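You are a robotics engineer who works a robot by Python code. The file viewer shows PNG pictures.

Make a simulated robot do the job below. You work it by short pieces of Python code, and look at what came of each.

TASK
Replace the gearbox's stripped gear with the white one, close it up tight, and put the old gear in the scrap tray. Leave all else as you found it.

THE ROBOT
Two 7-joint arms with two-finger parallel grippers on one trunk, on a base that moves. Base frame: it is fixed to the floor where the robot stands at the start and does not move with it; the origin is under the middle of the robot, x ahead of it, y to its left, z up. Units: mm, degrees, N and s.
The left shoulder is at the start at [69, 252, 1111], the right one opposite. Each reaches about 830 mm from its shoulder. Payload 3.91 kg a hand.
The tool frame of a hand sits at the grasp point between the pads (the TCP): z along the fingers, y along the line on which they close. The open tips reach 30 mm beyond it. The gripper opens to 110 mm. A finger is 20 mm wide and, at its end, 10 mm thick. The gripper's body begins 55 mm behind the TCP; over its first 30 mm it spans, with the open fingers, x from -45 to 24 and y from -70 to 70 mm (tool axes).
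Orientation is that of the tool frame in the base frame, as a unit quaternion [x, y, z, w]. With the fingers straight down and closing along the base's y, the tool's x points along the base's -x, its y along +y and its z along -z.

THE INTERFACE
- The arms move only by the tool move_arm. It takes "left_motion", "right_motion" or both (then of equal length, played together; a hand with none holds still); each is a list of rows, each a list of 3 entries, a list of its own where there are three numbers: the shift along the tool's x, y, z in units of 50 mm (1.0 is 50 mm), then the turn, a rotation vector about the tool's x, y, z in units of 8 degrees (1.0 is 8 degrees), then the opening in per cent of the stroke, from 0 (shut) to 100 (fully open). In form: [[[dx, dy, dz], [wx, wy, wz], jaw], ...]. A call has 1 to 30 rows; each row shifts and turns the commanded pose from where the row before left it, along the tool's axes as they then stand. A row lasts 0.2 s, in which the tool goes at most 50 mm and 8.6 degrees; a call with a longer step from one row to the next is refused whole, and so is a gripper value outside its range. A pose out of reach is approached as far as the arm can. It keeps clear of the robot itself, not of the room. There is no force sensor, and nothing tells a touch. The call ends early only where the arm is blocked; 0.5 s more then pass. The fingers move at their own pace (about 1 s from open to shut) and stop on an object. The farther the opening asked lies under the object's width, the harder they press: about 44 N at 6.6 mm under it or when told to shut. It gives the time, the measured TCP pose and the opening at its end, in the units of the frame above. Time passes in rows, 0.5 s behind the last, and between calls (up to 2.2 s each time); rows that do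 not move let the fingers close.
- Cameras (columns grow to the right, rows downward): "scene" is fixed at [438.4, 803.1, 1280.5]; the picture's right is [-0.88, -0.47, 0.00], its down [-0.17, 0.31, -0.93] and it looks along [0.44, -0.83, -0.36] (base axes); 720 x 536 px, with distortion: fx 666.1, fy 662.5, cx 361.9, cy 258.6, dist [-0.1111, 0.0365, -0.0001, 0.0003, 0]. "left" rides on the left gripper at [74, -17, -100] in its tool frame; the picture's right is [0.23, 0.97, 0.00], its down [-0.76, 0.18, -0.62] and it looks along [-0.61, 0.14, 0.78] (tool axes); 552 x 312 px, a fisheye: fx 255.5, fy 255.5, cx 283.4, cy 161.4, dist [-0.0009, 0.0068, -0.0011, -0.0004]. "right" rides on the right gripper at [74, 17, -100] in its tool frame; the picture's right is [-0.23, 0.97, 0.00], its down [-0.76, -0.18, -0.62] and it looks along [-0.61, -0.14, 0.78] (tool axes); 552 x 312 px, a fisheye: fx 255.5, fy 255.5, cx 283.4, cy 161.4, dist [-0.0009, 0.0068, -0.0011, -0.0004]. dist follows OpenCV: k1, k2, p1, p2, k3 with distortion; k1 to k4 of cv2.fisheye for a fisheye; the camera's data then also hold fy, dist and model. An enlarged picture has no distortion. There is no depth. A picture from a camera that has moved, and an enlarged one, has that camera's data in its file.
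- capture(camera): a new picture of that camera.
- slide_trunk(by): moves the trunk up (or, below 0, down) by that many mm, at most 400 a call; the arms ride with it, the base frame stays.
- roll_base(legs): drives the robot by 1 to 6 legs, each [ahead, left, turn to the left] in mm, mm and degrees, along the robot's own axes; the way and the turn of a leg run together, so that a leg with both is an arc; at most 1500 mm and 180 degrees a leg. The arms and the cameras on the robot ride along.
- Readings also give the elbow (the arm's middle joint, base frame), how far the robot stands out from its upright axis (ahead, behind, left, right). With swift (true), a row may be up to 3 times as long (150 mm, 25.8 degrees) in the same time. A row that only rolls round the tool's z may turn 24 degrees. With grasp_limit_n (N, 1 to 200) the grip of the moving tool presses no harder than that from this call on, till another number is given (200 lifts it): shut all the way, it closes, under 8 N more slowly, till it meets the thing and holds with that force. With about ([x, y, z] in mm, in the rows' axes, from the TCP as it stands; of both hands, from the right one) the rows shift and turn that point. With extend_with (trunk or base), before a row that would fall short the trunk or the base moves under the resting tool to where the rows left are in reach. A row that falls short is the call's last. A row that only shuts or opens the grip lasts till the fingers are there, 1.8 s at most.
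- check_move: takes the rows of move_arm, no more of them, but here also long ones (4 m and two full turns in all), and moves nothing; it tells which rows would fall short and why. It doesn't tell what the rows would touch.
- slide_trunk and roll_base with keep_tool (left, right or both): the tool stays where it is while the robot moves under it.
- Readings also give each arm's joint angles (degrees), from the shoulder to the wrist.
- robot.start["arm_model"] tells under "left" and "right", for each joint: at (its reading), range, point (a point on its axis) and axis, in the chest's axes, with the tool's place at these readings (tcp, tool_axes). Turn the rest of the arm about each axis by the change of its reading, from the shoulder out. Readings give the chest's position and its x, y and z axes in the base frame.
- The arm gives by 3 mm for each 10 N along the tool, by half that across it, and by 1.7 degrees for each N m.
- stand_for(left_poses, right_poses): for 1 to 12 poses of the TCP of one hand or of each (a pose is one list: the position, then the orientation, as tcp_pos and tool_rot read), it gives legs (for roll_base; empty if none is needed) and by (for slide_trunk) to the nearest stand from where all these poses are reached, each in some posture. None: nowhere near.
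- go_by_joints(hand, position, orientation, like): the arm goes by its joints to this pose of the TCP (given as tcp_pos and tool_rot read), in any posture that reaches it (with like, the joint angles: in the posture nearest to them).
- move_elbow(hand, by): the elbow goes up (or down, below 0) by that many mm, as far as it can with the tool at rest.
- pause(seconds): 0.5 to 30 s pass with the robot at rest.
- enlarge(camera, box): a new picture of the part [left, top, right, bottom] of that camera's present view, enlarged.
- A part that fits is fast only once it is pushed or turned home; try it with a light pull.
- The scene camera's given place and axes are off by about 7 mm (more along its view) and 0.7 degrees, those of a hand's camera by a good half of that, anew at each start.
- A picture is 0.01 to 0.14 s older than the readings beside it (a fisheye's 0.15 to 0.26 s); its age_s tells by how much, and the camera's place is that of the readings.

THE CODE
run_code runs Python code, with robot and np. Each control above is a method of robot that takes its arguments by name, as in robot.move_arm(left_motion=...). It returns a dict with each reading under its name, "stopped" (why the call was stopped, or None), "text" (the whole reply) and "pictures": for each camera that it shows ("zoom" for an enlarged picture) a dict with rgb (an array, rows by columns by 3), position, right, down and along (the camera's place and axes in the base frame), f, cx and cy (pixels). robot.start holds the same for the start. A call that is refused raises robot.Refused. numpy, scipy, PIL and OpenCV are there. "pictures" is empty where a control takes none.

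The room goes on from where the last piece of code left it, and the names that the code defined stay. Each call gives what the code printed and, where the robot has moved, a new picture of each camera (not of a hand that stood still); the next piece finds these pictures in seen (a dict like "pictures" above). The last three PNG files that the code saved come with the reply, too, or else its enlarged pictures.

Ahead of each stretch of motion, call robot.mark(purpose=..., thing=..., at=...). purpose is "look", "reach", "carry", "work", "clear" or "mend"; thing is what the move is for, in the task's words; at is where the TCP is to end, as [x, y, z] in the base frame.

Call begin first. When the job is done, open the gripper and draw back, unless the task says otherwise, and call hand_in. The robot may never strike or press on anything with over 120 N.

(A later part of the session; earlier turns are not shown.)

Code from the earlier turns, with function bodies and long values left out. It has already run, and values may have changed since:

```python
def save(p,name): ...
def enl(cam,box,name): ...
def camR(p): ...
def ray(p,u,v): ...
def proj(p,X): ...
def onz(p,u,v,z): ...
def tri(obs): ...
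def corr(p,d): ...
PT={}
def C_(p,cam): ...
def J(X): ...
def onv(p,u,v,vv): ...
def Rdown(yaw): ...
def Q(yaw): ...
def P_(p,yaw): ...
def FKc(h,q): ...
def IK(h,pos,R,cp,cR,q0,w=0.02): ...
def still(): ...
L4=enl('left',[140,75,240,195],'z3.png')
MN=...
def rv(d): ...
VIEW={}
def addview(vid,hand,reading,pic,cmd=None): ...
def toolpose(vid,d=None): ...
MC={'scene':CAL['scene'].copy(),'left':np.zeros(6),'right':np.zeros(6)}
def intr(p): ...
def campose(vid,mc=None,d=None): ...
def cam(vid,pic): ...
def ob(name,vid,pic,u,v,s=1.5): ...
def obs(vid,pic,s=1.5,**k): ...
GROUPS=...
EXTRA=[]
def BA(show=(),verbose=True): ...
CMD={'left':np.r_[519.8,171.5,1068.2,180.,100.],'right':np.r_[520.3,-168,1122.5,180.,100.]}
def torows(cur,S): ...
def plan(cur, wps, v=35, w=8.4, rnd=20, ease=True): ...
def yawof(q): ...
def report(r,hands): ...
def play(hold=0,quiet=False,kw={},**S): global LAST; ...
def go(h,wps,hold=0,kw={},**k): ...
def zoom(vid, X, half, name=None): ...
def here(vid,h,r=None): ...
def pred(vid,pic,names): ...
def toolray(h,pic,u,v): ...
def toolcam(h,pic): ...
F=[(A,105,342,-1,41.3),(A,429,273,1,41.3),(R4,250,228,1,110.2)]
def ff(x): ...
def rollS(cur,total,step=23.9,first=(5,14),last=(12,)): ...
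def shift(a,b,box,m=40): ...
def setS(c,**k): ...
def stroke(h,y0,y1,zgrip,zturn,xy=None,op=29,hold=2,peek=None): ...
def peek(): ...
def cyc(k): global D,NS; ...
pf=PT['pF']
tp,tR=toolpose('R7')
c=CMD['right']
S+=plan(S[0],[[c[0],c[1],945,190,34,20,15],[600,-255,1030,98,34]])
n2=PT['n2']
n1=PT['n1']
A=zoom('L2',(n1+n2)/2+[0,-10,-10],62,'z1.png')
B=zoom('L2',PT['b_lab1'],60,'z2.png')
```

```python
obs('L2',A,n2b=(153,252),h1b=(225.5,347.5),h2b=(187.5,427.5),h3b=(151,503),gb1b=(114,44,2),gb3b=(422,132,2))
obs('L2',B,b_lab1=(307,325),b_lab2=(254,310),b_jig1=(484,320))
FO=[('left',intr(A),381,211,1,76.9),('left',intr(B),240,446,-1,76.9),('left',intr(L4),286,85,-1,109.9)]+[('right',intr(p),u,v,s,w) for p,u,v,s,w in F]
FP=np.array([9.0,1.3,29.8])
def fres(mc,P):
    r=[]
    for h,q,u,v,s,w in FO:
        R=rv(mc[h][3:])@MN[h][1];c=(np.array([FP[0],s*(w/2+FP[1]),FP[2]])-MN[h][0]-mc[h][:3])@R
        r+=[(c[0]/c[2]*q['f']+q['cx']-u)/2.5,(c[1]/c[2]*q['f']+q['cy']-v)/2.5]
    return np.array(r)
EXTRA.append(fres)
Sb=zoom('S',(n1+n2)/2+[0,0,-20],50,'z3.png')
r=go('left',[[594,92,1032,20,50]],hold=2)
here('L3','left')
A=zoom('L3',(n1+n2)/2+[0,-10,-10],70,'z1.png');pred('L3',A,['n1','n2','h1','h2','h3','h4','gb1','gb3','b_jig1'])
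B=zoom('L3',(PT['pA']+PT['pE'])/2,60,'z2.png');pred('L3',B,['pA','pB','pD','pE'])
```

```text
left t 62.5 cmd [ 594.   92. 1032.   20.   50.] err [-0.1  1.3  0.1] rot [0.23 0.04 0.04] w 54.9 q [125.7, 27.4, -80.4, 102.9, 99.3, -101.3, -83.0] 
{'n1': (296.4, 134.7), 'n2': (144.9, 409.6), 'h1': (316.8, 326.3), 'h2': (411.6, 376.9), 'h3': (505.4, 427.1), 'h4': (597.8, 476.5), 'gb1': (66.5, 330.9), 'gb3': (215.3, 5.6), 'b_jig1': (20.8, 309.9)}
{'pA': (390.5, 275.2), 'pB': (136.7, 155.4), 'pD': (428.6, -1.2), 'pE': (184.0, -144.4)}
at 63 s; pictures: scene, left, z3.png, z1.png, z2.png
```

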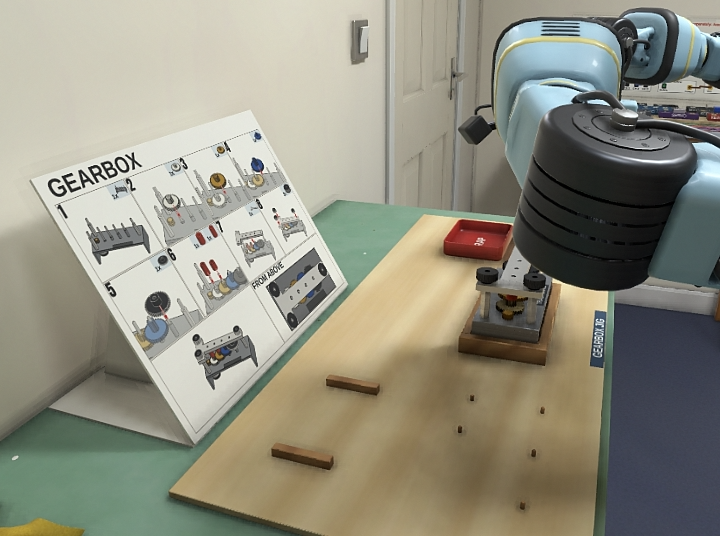

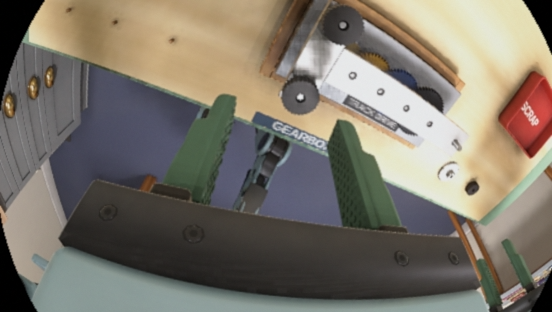

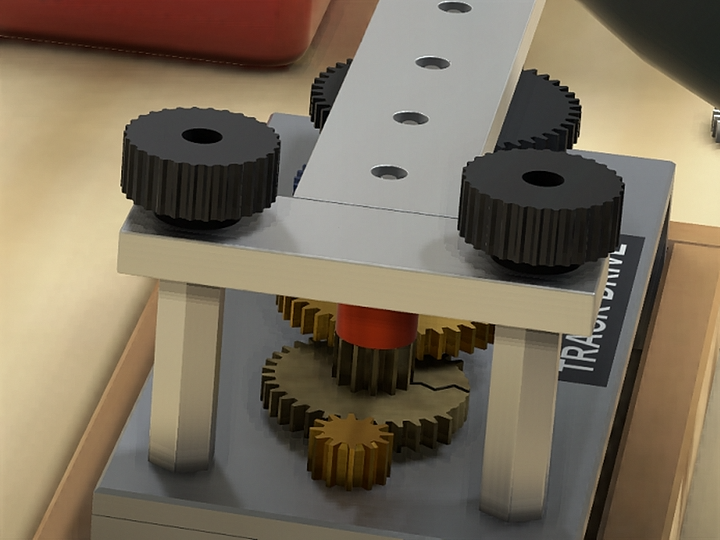

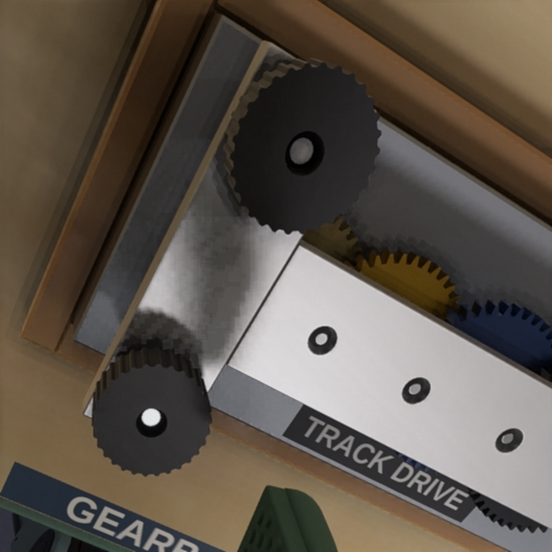

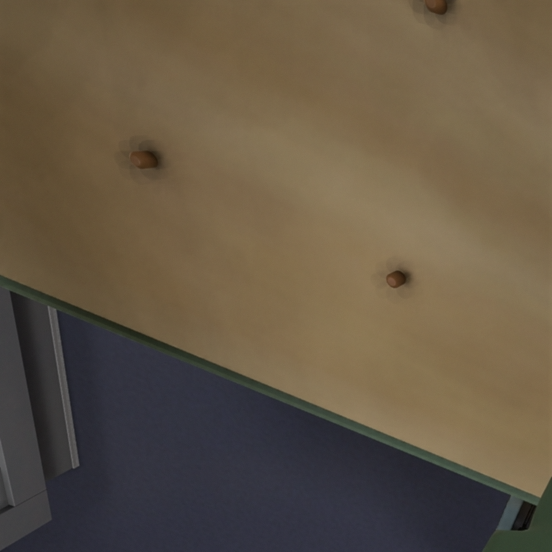

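```python
obs('S',Sb,n1b=(202,135.5),n2b=(542,178.5),h1b=(389,172),h2b=(410.5,118.5),h3b=(432,63),h4b=(454,7),gb3b=(95,490,2))
obs('L3',A,n1b=(305,152),n2b=(152,422),h1b=(322.5,340),h2b=(416.5,390),h3b=(509.5,440),gb1b=(74,341,2),gb3b=(223,15,2.5),b_lab1=(14,462))
obs('L3',B,pA=(396,279),pB=(145,159.5),pD=(436,5,3))
FO.append(('left',intr(A),269,486,1,54.9))
GROUPS[3]=lambda n:len(n)>=2 and n[0]=='h' and n[1] in '1234'
BA(show=['n1','n1b','n2','n2b','h1b','h2b','h3b','pA','pB','pD','pE','b_jig1','L2','L3']);print(fres(MC,None))
n2=PT['n2b']
r=go('left',[[n2[0],n2[1],1014,-55,36]],hold=2)
here('L4','left')
A=zoom('L4',n2,60,'z1.png');pred('L4',A,['n1b','n2b','h1b','h2b','h3b','gb1b','gb3b','b_jig1'])
B=zoom('L4',PT['pD'],60,'z2.png');pred('L4',B,['pA','pB','pD','pE'])
```

```text
scene [-0.11  6.1   1.92 -0.66 -0.55  0.3 ] [1.41 1.18 2.05 0.08 0.09 0.11]
left [-4.49 -0.28  5.47  0.13 -0.53 -0.72] [0.39 0.39 0.47 0.11 0.13 0.12]
right [-0.62 -3.09  1.12 -0.33 -0.   -0.29] [0.32 0.28 0.19 0.07 0.09 0.09]
n1 [654.31  92.24 970.53] [0.4  0.47 0.49]
n1b [653.82  92.34 970.5 ] [0.4  0.54 0.59]
n2 [598.8   84.53 970.65] [0.38 0.44 0.49]
n2b [598.51  84.52 970.42] [0.36 0.47 0.56]
h1b [629.96  60.67 956.51] [0.36 0.48 0.51]
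h2b [633.61  34.99 956.46] [0.36 0.53 0.52]
h3b [637.52   7.35 956.48] [0.37 0.6  0.52]
pA [549.38 205.25 873.48] [0.48 0.49 0.61]
pB [538.95 279.43 873.5 ] [0.57 0.6  0.61]
pD [623.44 215.65 873.5 ] [0.55 0.56 0.62]
pE [615.08 275.02 873.51] [0.65 0.67 0.63]
b_jig1 [570.71 108.7  870.67] [0.39 0.41 0.61]
L2 [ 568.93  115.84 1052.16] d [ 0.75  0.38  0.1   0.01 -0.01  0.01] cmd [ 570.  115. 1052.  100.   70.]
L3 [ 592.98   93.62 1031.88] d [-0.19  0.04 -0.07  0.01  0.02  0.01] cmd [ 594.   92. 1032.   20.   50.]
rms 0.86 worst [('b_jig1', 'R1', 2.1), ('gb2', 'R1', 2.3), ('gb3', 'L1', 2.1), ('gb1', 'R0', 2.0), ('b_lab1', 'R0', 1.5)]
[-0.06 -0.3  -0.27  0.19 -0.15 -0.07 -0.08 -0.45  0.13 -0.03  0.13 -0.11 -0.82 -0.31]
left t 65.2 cmd [ 598.51   84.52 1014.    -55.     36.  ] err [-1.31  1.38  0.  ] rot [ 0.    0.   -0.03] w 39.5 q [122.1, 26.1, -78.7, 102.3, 95.9, -101.8, -157.9] 
{'n1b': (-79.8, 15.3), 'n2b': (272.4, 294.2), 'h1b': (252.1, -37.2), 'h2b': (396.3, -224.4), 'h3b': (587.6, -472.2), 'gb1b': (265.3, 243.3), 'gb3b': (-98.0, -51.4), 'b_jig1': (271.1, 241.8)}
{'pA': (529.1, 429.9), 'pB': (416.2, 548.8), 'pD': (320.8, 301.5), 'pE': (239.0, 421.0)}
at 65 s; pictures: scene, left, z1.png, z2.png
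```

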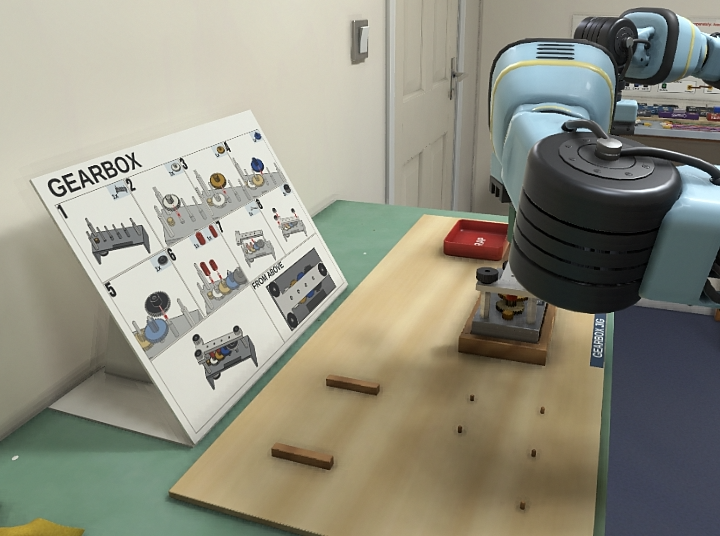

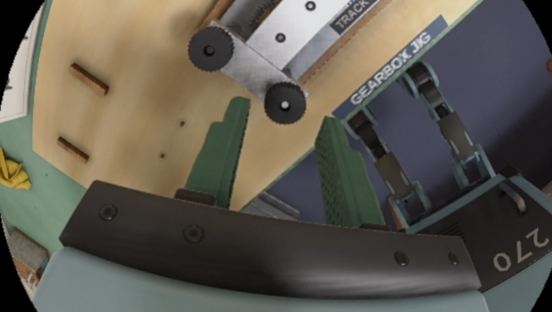

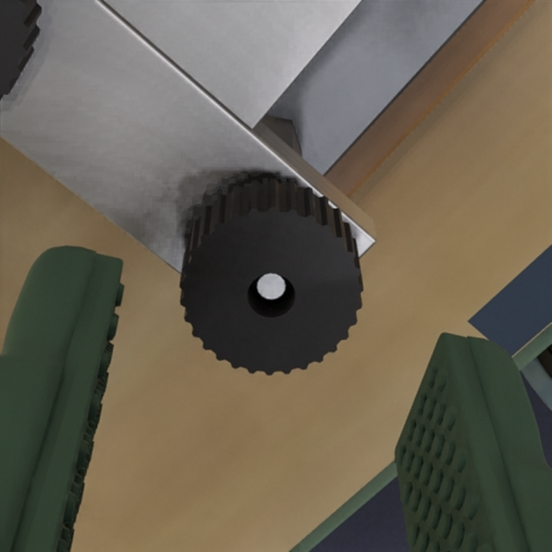

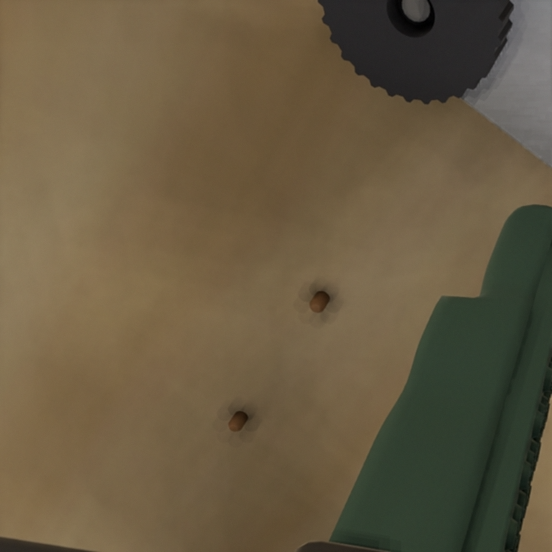

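```python
obs('L4',A,n2b=(271.5,294.5),b_lab1=(468,321));obs('L4',B,pD=(319.5,301),pE=(238,421),n1b=(411,11,3))
FO.append(('left',intr(A),443,332,1,39.5));FO.append(('left',intr(A),123,259,-1,39.5))
BAR=zoom('L4',[735,320,880],62,'z3.png')
BA(show=['n2b','n1b','L4'])
off=np.mean([toolpose(v)[0]-VIEW[v]['cmd'][:3] for v in('L2','L3','L4')],0);print(off)
CMD['left'][:2]+=off[:2]
n2=PT['n2b'];zg=n2[2]+19.5
S=plan(CMD['left'],[[n2[0],n2[1],zg,-55,31]],v=12)
S+= [S[-1],np.r_[S[-1][:4],0]]
r=play(left=S,hold=1)
here('L5','left')
A=zoom('L5',n2,50,'z1.png');pred('L5',A,['n2b'])
print('axis',proj(toolcam('left',A),[0,0,19.5]));AL0=A
```

```text
scene [-0.22  6.04  1.87 -0.66 -0.55  0.31] [1.31 1.13 1.99 0.07 0.09 0.1 ]
left [-4.48 -0.42  5.47  0.1  -0.54 -0.73] [0.33 0.3  0.42 0.09 0.11 0.11]
right [-0.62 -3.08  1.12 -0.33 -0.   -0.29] [0.32 0.28 0.19 0.07 0.09 0.09]
n2b [598.51  84.62 970.52] [0.31 0.35 0.46]
n1b [653.83  92.41 970.57] [0.35 0.43 0.51]
L4 [ 597.29   86.23 1014.22] d [-0.13 -0.01 -0.06 -0.    0.01 -0.  ] cmd [ 598.51   84.52 1014.    -55.     36.  ]
rms 0.85 worst [('b_jig1', 'R1', 2.1), ('gb2', 'R1', 2.2), ('gb3', 'L1', 2.1), ('gb1', 'R0', 2.1), ('b_lab1', 'R0', 1.5)]
[-1.07  1.42  0.1 ]
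left t 67.0 cmd [598.51  84.62 990.02 -55.     0.  ] err [ 1.09 -0.92 -0.42] rot [0.05 0.1  0.08] w 24.2 q [119.7, 26.2, -79.9, 102.8, 93.4, -100.1, -157.9] 
{'n2b': (277.1, 286.2)}
axis [273.35 284.08]
at 67 s; pictures: scene, left, z3.png, z1.png
```

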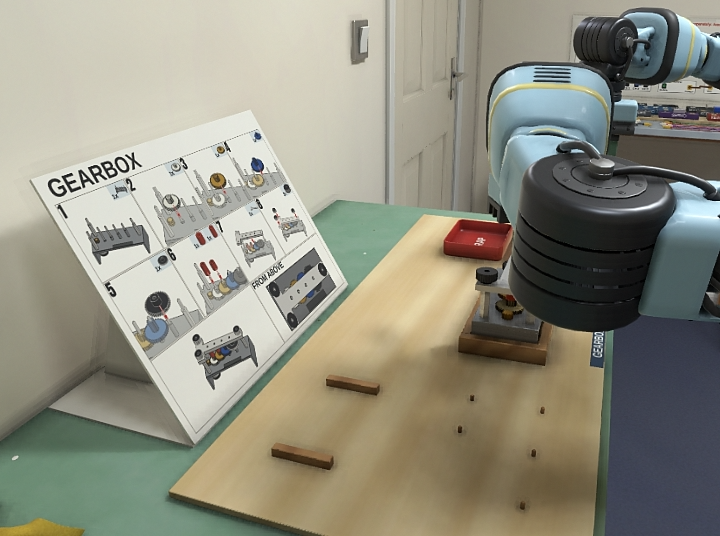

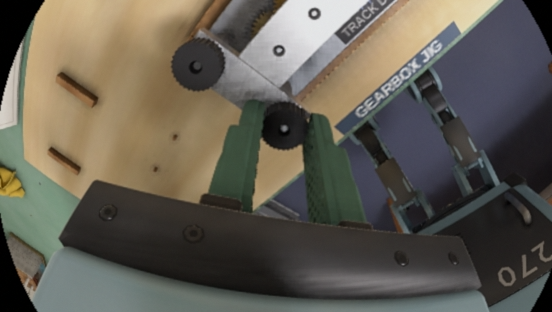

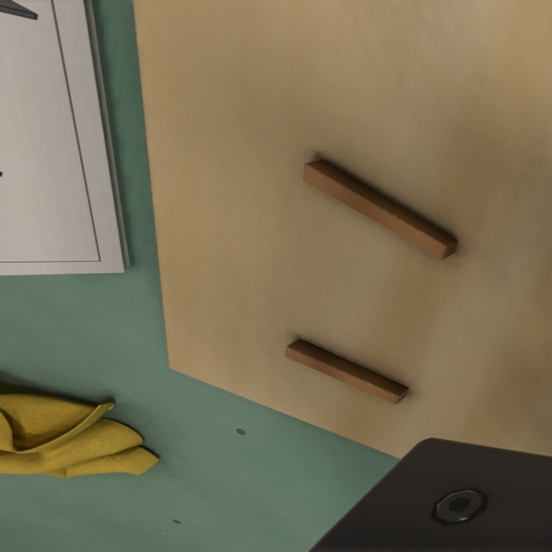

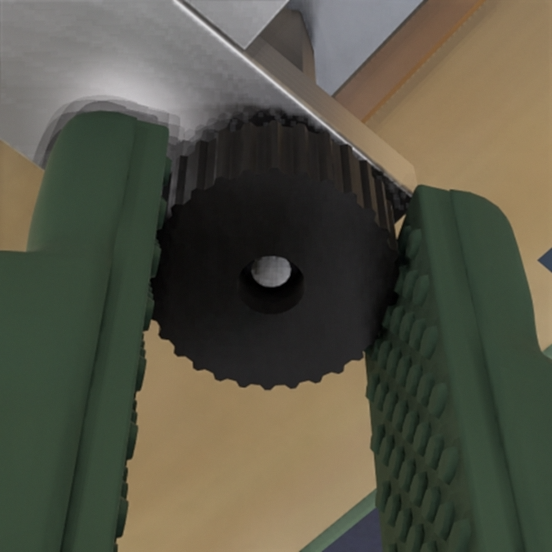

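```python
robot.mark(purpose='work',thing='near thumb nut on the top plate',at=[float(v) for v in CMD['left'][:3]])
play(left=rollS(CMD['left'],312),hold=1)
E1=zoom('L5',n2,50,'z1.png')
NS=1
z0=zg+NS*0.867
stroke('left',-55,257,z0,z0+0.867,hold=1);NS+=1
E2=zoom('L5',n2,50,'z2.png')
print('nut',shift(E1,E2,(235,285,310,325)))
```

```text
left t 70.5 cmd [598.51  84.62 990.02 257.     0.  ] err [ 0.49 -0.72 -0.32] rot [-0.05  0.25  0.25] w 24.2 q [126.4, 26.8, -88.6, 102.7, 98.1, -93.2, 153.6] 
left t 78.3 cmd [598.51  84.62 991.75 257.     0.  ] err [ 0.09  0.48 -0.55] rot [ 0.14 -0.18  0.5 ] w 23.5 q [127.6, 26.9, -89.5, 103.0, 98.8, -92.7, 153.7] 
nut (array([ 2.28, -5.21], dtype=float32), 0.99)
at 78 s; pictures: scene, left, z1.png, z2.png
```

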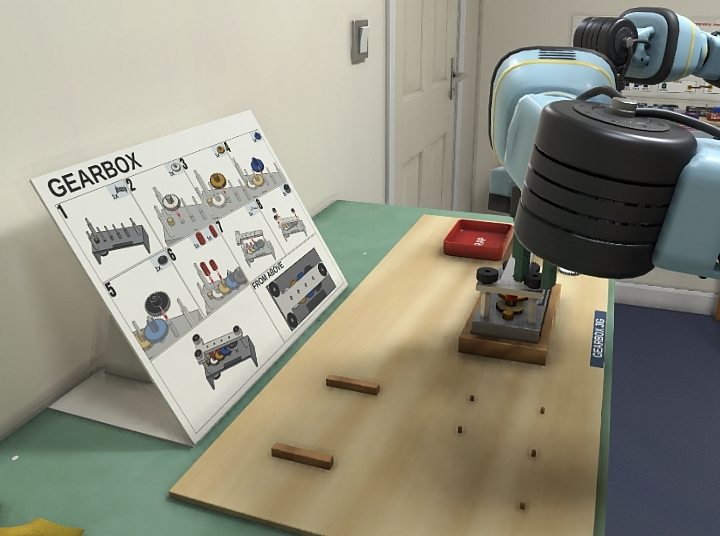

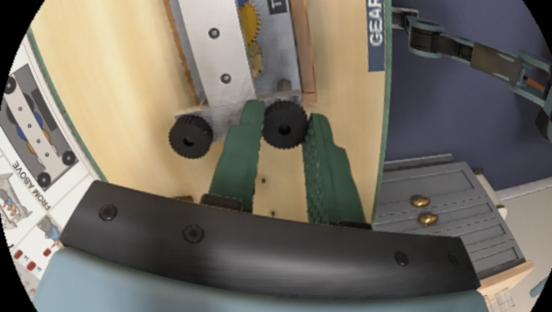

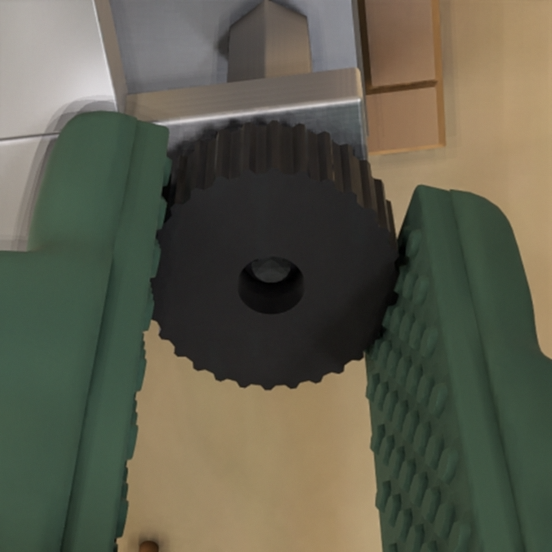

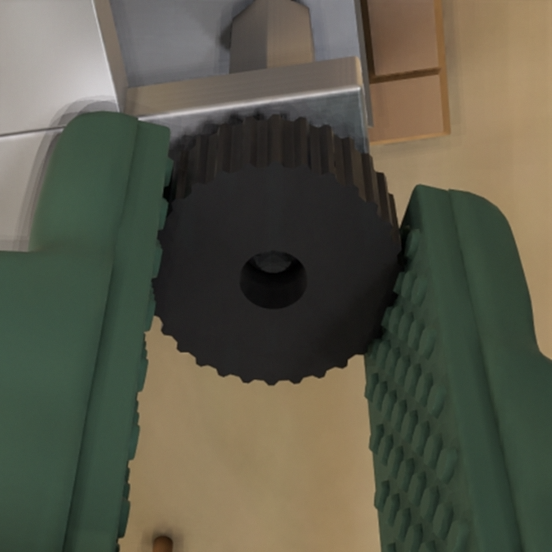

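```python
Q2=zoom('S',n2,45,'z1.png')
for i in range(3):
    z0=zg+NS*0.867
    stroke('left',-55,257,z0,z0+0.867+(1.2 if i==2 else 0),hold=1);NS+=1
    if i==1: Q4=zoom('S',n2,45,'z2.png')
Q5=zoom('S',n2,45,'z3.png')
```

```text
left t 86.2 cmd [598.51  84.62 992.62 257.     0.  ] err [-1.31 -0.02  0.28] rot [ 0.07 -0.09  0.34] w 24.0 q [126.9, 27.0, -88.6, 103.0, 98.3, -93.3, 153.6] 
left t 94.3 cmd [598.51  84.62 993.49 257.     0.  ] err [1.69 0.68 0.81] rot [0.02 0.16 0.18] w 24.3 q [126.0, 26.9, -88.7, 102.7, 98.0, -93.1, 153.3] 
left t 102.2 cmd [598.51  84.62 995.55 257.     0.  ] err [0.29 1.18 0.85] rot [-0.23  0.11  0.09] w 24.6 q [126.8, 27.0, -89.1, 102.9, 98.5, -92.8, 153.2]
at 102 s; pictures: scene, left, z1.png, z2.png, z3.png
```

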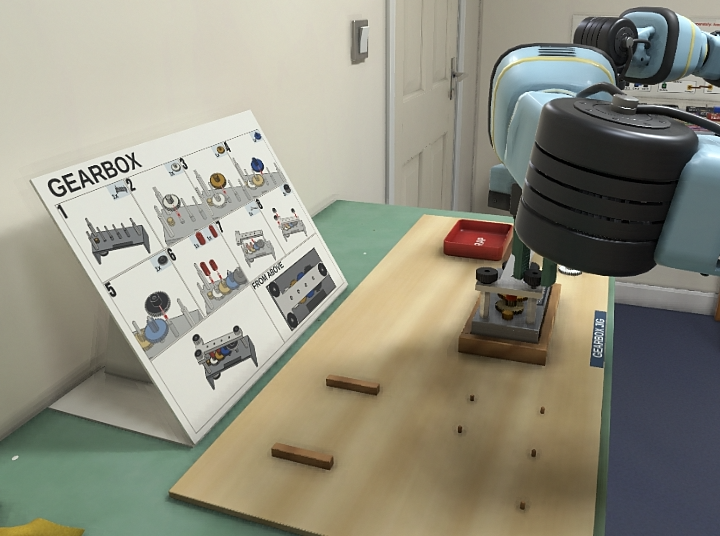

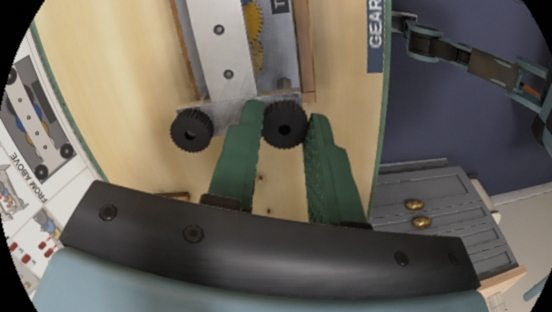

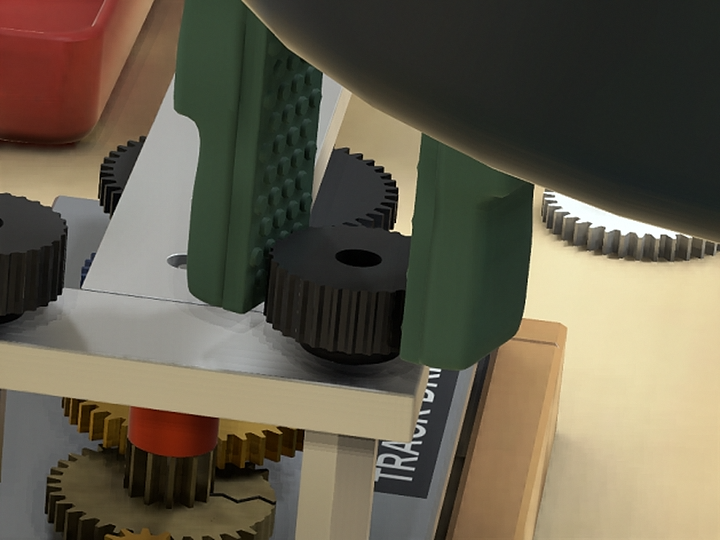

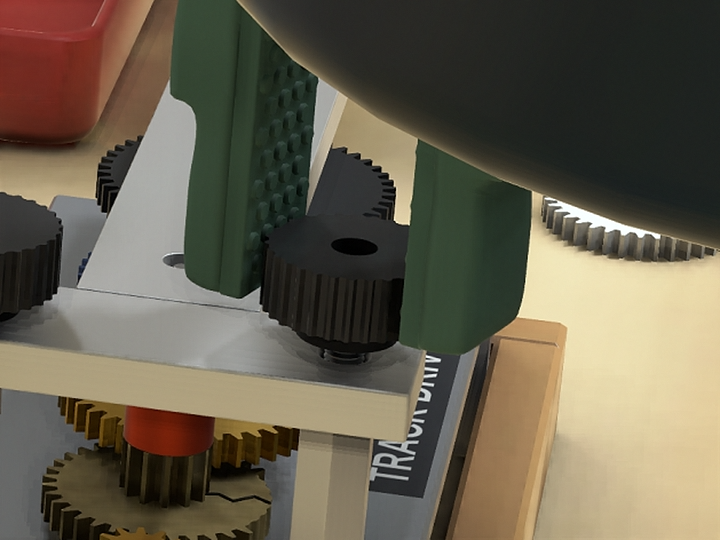

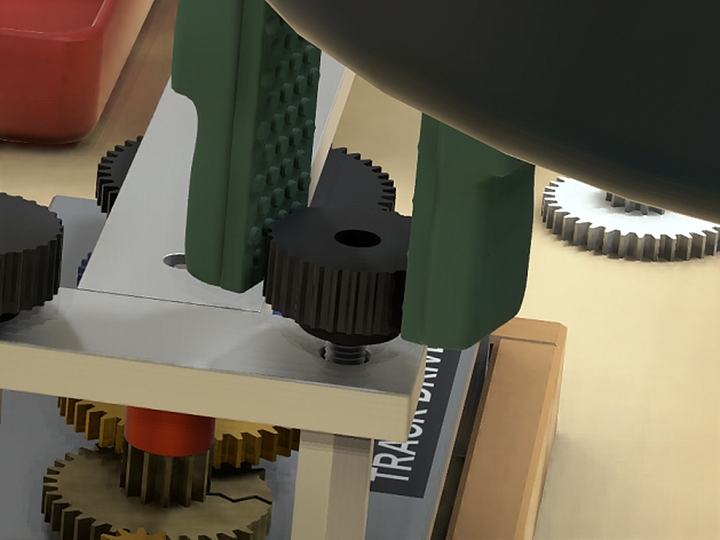

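```python
c=CMD['left'];N2FREE=c.copy()
robot.mark(purpose='carry',thing='near thumb nut, to the board',at=[545,165,904])
r=play(left=[setS(c,z=c[2]+1.2),setS(c,z=c[2]+3)])
Q6=zoom('S',n2,45,'z3.png')
print('nut',shift(Q5,Q6,(320,220,395,260)),'plate',shift(Q5,Q6,(200,370,440,460)))
```

```text
left t 102.8 cmd [598.51  84.62 998.55 257.     0.  ] err [-0.11  0.28  0.15] rot [-0.16  0.02  0.09] w 24.6 q [127.1, 26.9, -88.9, 102.8, 98.8, -93.1, 153.2] 
nut (array([  3.6 , -20.02], dtype=float32), 0.99) plate (array([ 0.  , -0.01], dtype=float32), 1.0)
at 103 s; pictures: scene, left, z3.png
```

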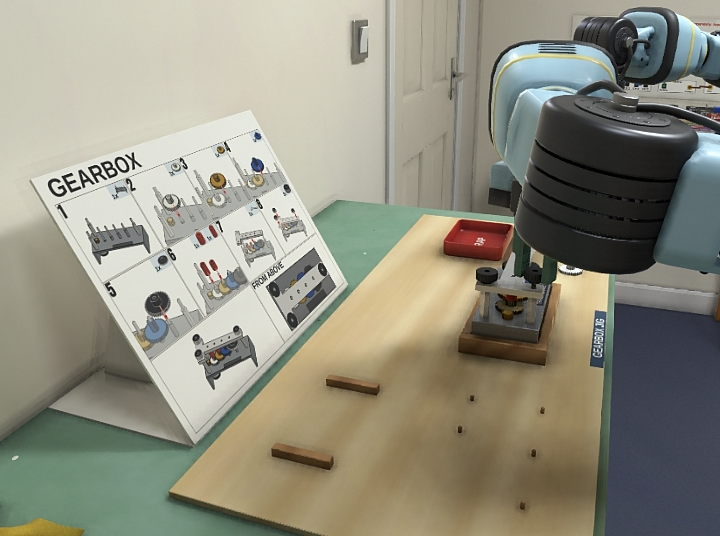

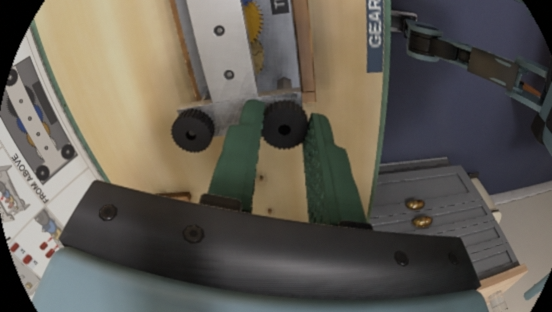

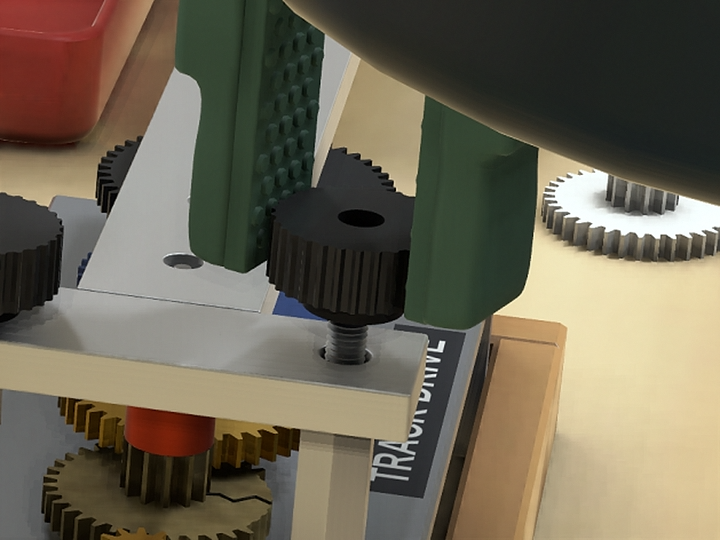

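```python
ZB=870.6
U=np.array([0.135,-0.991,0]);V=np.array([0.991,0.135,0]);YW=97.8
spotA=PT['pE']+55*V;spotB=PT['pD']+55*V
robot.mark(purpose='carry',thing='near thumb nut, to the board',at=[float(spotA[0]),float(spotA[1]),904])
c=CMD['left']
r=go('left',[[c[0],c[1],1022,257,0,12,10],[spotA[0],spotA[1],1000,115,0,40,50],[spotA[0],spotA[1],912,YW,0,22,4],[spotA[0],spotA[1],ZB+33.6,YW,0,5]],hold=1)
NUT2PARK=CMD['left'].copy()
here('L6','left')
A=zoom('L6',np.r_[spotA[:2],885],55,'z1.png');print('axis',proj(toolcam('left',A),[0,0,19.5]))
Q=zoom('S',np.r_[spotA[:2],885],45,'z2.png')
cs=cam('S',Q);print(proj(cs,[spotA[0],spotA[1],ZB]),proj(cs,[spotA[0],spotA[1],ZB+14]))
```

```text
left t 107.9 cmd [669.67 282.5  904.2   97.8    0.  ] err [-0.37 -0.3   0.4 ] rot [0.06 0.25 0.23] w 24.6 q [114.8, 48.5, -86.6, 94.3, 87.3, -90.7, -36.3] 
axis [268.48 290.26]
[358.5  360.65] [360.28 269.24]
at 108 s; pictures: scene, left, z1.png, z2.png
```

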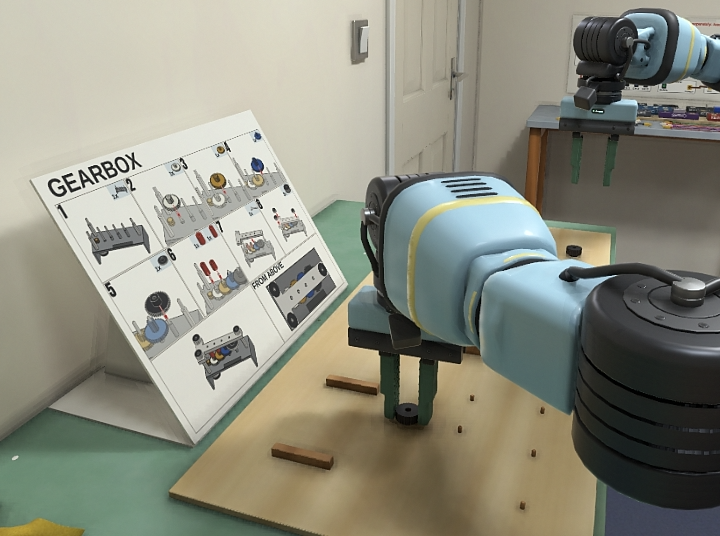

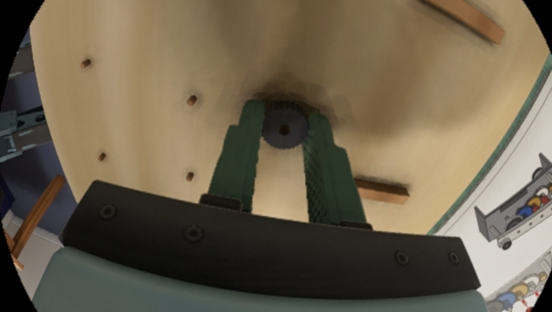

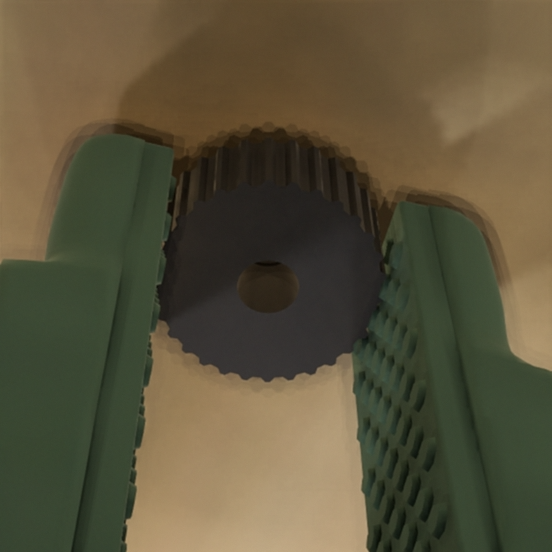

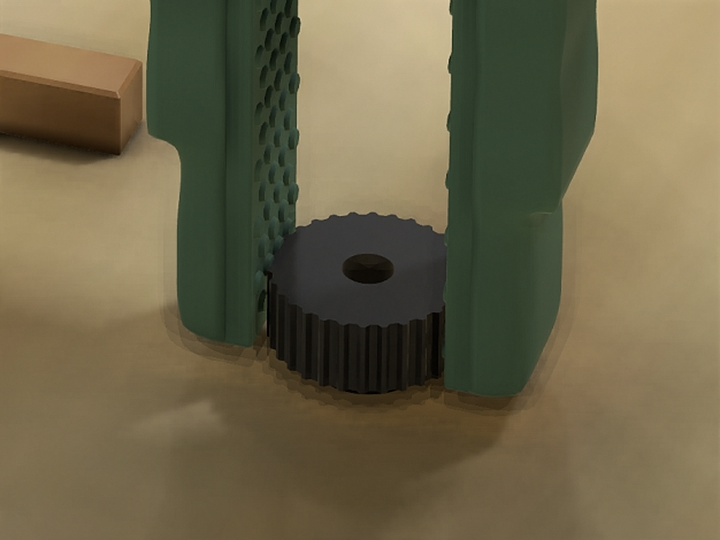

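```python
A=zoom('L6',(PT['pD']+PT['pE'])/2,55,'z1.png');pred('L6',A,['pD','pE'])
B=zoom('L6',(PT['pA']+PT['pB'])/2,62,'z2.png');pred('L6',B,['pA','pB'])
D=zoom('S',[738,320,880],75,'z3.png')
```

```text
{'pD': (310.5, 433.1), 'pE': (311.5, 99.8)}
{'pA': (401.0, 419.0), 'pB': (308.9, 175.3)}
at 108 s; pictures: z1.png, z2.png, z3.png
```

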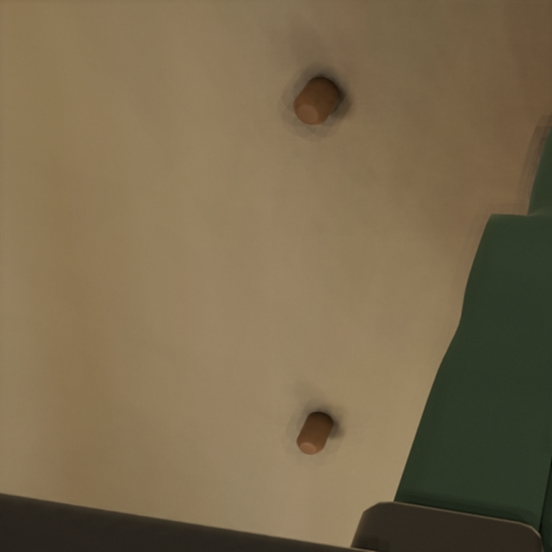

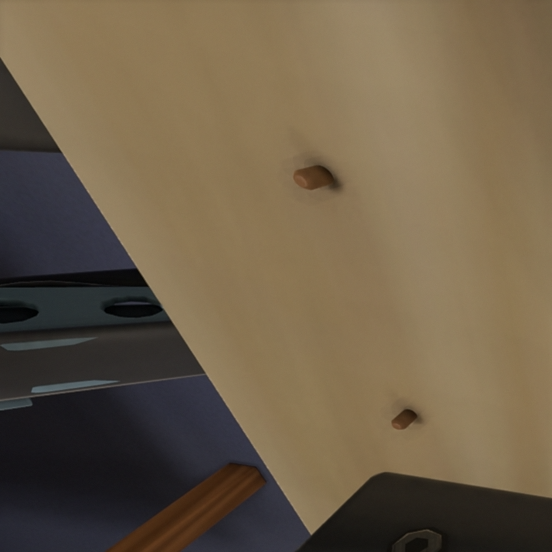

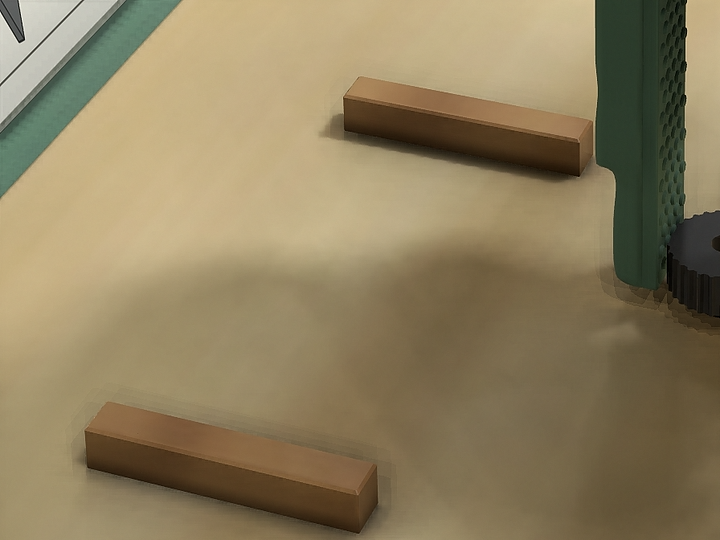

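```python
obs('L6',A,pE=(317,100.5),pD=(314.5,433));obs('L6',B,pB=(313,177.5),pA=(404,419.5))
BA(show=['pA','pB','pD','pE','b_jig1','L6'])
cs=cam('S',D);ZB=PT['b_jig1'][2]
bb=[onz(cs,*uv,ZB) for uv in [(344,131),(579,176),(87,468),(359,534)]];print(np.array(bb))
for z in (8,10,12): print(z,np.array([onz(cs,*uv,ZB+z) for uv in [(344,96),(581,139),(85,431),(358,494)]]).round(1).tolist())
print(np.array([onz(cs,*uv,ZB+10) for uv in [(359,77),(593,120),(108,402),(377,464)]]).round(1).tolist())
c=CMD['left'];n1=PT['n1b']+[0.6,0.2,0]
robot.mark(purpose='clear',thing='thumb nut on the board',at=[float(c[0]),float(c[1]),950])
play(left=[setS(c,jaw=34)],quiet=True)
robot.mark(purpose='reach',thing='last thumb nut on the top plate',at=[float(n1[0]),float(n1[1]),990])
r=go('left',[[c[0],c[1],945,YW-10,34,18,15],[c[0]-5,c[1]-50,1025,40,34,40,40],[n1[0],n1[1],1025,-36,34,40,15],[n1[0],n1[1],1012,-44,34,15]],hold=2)
here('L7','left')
A=zoom('L7',n1,60,'z1.png');pred('L7',A,['n1b','h1b','h2b','gb3b'])
```

```text
scene [-0.6   5.93  1.75 -0.66 -0.53  0.33] [1.23 1.12 1.73 0.07 0.08 0.1 ]
left [-4.41 -0.41  5.39  0.09 -0.55 -0.7 ] [0.32 0.29 0.4  0.09 0.1  0.09]
right [-0.62 -3.05  1.12 -0.33  0.   -0.27] [0.32 0.27 0.19 0.07 0.09 0.08]
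pA [549.62 205.25 873.44] [0.38 0.39 0.5 ]
pB [539.22 279.41 873.47] [0.43 0.43 0.5 ]
pD [623.71 215.67 873.47] [0.36 0.39 0.5 ]
pE [615.39 275.15 873.48] [0.4  0.42 0.51]
b_jig1 [570.87 108.69 870.62] [0.33 0.36 0.51]
L6 [668.88 282.09 905.03] d [-0.32  0.07  0.2  -0.    0.   -0.01] cmd [669.67 282.5  904.2   97.8    0.  ]
rms 0.84 worst [('b_jig1', 'R1', 2.1), ('gb2', 'R1', 2.2), ('gb3', 'L1', 2.1), ('gb1', 'R0', 2.1), ('b_lab1', 'R0', 1.5)]
[[777.88 263.04 870.62]
 [719.16 254.28 870.62]
 [759.48 394.18 870.62]
 [700.43 385.9  870.62]]
8 [[779.1, 260.6, 878.6], [720.2, 251.2, 878.6], [760.2, 393.0, 878.6], [701.4, 384.2, 878.6]]
10 [[777.4, 263.3, 880.6], [718.8, 254.0, 880.6], [758.6, 395.1, 880.6], [700.1, 386.3, 880.6]]
12 [[775.7, 266.1, 882.6], [717.4, 256.8, 882.6], [757.0, 397.2, 882.6], [698.8, 388.4, 882.6]]
[[778.6, 254.3, 880.6], [720.0, 245.4, 880.6], [759.9, 385.3, 880.6], [701.4, 376.8, 880.6]]
left t 113.2 cmd [ 654.55   92.55 1012.    -44.     34.  ] err [ 0.05  0.15 -0.6 ] rot [0.04 0.11 0.21] w 37.4 q [122.2, 23.4, -80.0, 89.1, 93.1, -101.5, -157.5] 
{'n1b': (275.4, 296.7), 'h1b': (533.3, 281.7), 'h2b': (694.5, 179.9), 'gb3b': (165.2, 140.1)}
at 113 s; pictures: scene, left, z1.png
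```

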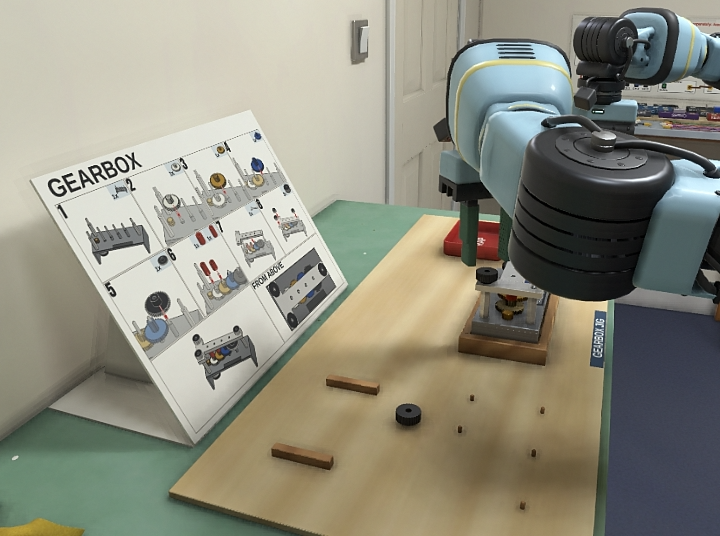

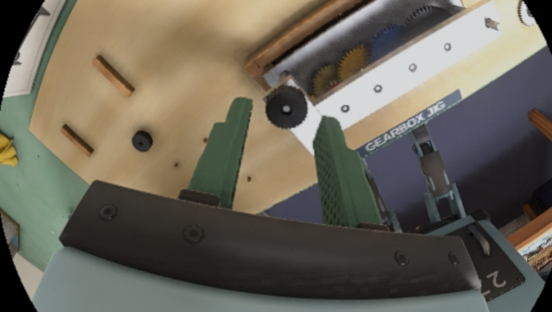

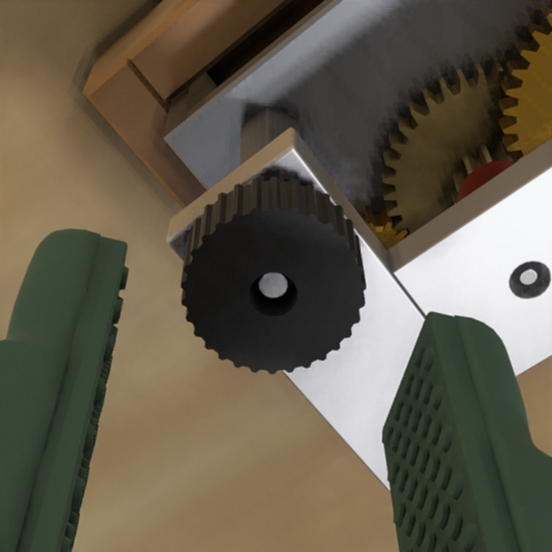

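```python
def cmdcam(h,pic,c=None):
    c=CMD[h] if c is None else c
    R=Rdown(c[3]);Rc=R@rv(MC[h][3:])@MN[h][1]
    q=intr(pic);q.update(position=c[:3]+R@(MN[h][0]+MC[h][:3]),right=Rc[:,0],down=Rc[:,1],along=Rc[:,2])
    if 'rgb' in pic:q['rgb']=pic['rgb']
    return q
def rel(h,pic,u,v,z): return onz(cmdcam(h,pic),u,v,z)
t=rel('left',A,273.5,294,970.4);print(t)
zg=990.0
S=plan(CMD['left'],[[t[0],t[1],zg,-44,31]],v=12)
S+= [S[-1],np.r_[S[-1][:4],0]]
r=play(left=S,hold=1)
A=zoom('L5',PT['n2b'],50,'z1.png')
print('nut vs first',shift(AL0,A,(235,285,310,325)))
robot.mark(purpose='work',thing='last thumb nut on the top plate',at=[float(v) for v in CMD['left'][:3]])
play(left=rollS(CMD['left'],312),hold=1)
Q1=zoom('S',n1,45,'z2.png');E1=zoom('L5',PT['n2b'],50,'z3.png')
```

```text
[654.07  91.29 970.4 ]
left t 114.8 cmd [654.07  91.29 990.   -44.     0.  ] err [ 1.03  0.61 -0.8 ] rot [0.04 0.11 0.21] w 24.2 q [120.0, 23.6, -80.8, 90.2, 91.3, -99.8, -157.0] 
nut vs first (array([0.39, 0.58], dtype=float32), 0.93)
left t 118.2 cmd [654.07  91.29 990.   268.     0.  ] err [0.43 1.61 0.7 ] rot [ 0.16 -0.    0.22] w 24.2 q [124.9, 24.0, -87.4, 90.2, 95.7, -95.2, 154.7]
at 118 s; pictures: scene, left, z1.png, z2.png, z3.png
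```

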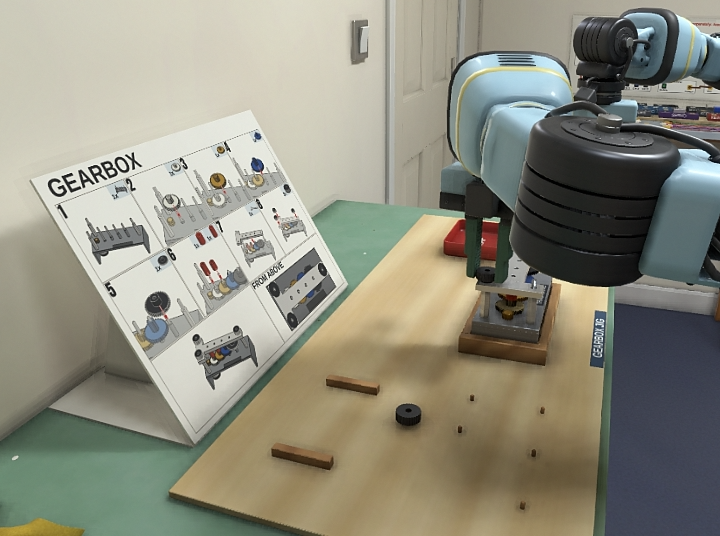

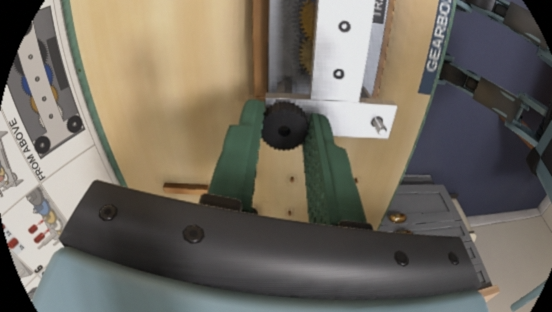

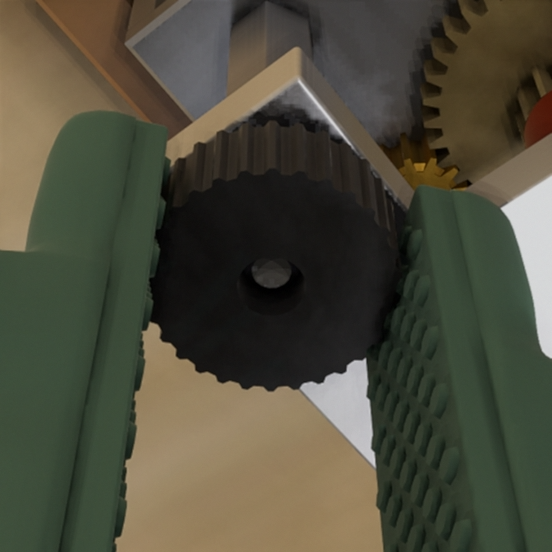

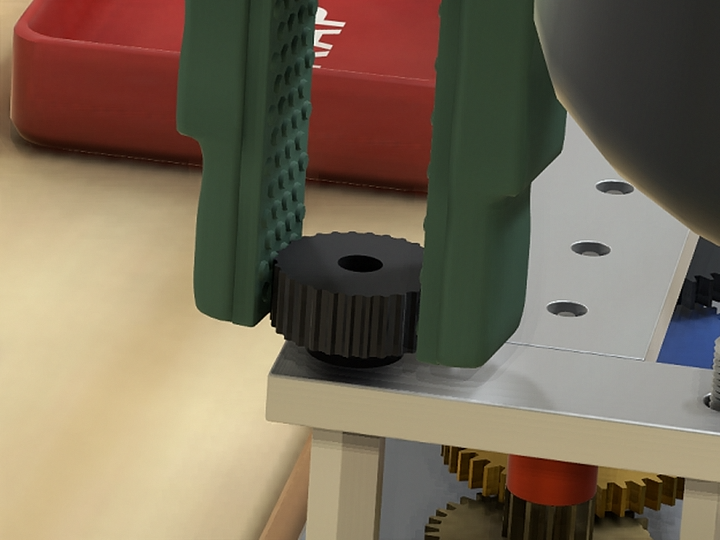

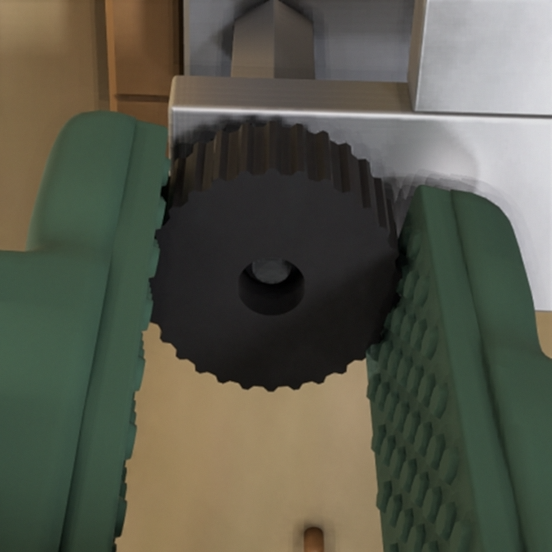

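```python
NS=1
for i in range(4):
    z0=zg+NS*0.867
    stroke('left',-44,268,z0,z0+0.867+(1.2 if i==3 else 0),xy=(654.3,91.7),hold=0);NS+=1
Q5=zoom('S',n1,45,'z2.png')
print('nut',shift(Q1,Q5,(320,245,395,280),50),'plate',shift(Q1,Q5,(265,380,500,470)))
c=CMD['left'];N1FREE=c.copy()
robot.mark(purpose='carry',thing='last thumb nut, to the board',at=[float(spotB[0]),float(spotB[1]),904])
r=play(left=[setS(c,z=c[2]+1.2),setS(c,z=c[2]+3)])
Q6=zoom('S',n1,45,'z3.png')
print('nut',shift(Q1,Q6,(320,245,395,280),70),'plate',shift(Q5,Q6,(265,380,500,470)))
```

```text
left t 126.1 cmd [654.3   91.7  991.73 268.     0.  ] err [1.3  0.3  0.47] rot [ 0.08 -0.08  0.38] w 24.2 q [125.3, 24.0, -87.1, 90.0, 95.9, -95.6, 154.8] 
left t 134.0 cmd [654.3  91.7 992.6 268.    0. ] err [ 1.9  1.2 -0.5] rot [0.16 0.16 0.22] w 24.1 q [121.9, 23.6, -82.8, 89.7, 93.0, -98.7, 154.8] 
left t 141.7 cmd [654.3   91.7  993.47 268.     0.  ] err [-0.4   0.9  -0.07] rot [ 0.08 -0.08  0.54] w 24.4 q [121.5, 23.9, -82.4, 90.2, 92.6, -98.8, 155.1] 
left t 149.5 cmd [654.3   91.7  995.53 268.     0.  ] err [0.7  2.2  0.47] rot [0.   0.   0.38] w 24.4 q [123.3, 23.9, -83.3, 90.0, 94.0, -98.4, 154.9] 
nut (array([ -0.73, -23.67], dtype=float32), 0.98) plate (array([-1.84,  0.86], dtype=float32), 0.98)
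left t 150.1 cmd [654.3   91.7  998.53 268.     0.  ] err [-1.1   1.6  -0.13] rot [ 0.08 -0.08  0.06] w 24.4 q [123.5, 23.9, -83.0, 89.9, 94.2, -98.8, 154.7] 
nut (array([  2.28, -43.12], dtype=float32), 0.99) plate (array([-0.01, -0.02], dtype=float32), 0.99)
at 150 s; pictures: scene, left, z2.png, z3.png
```

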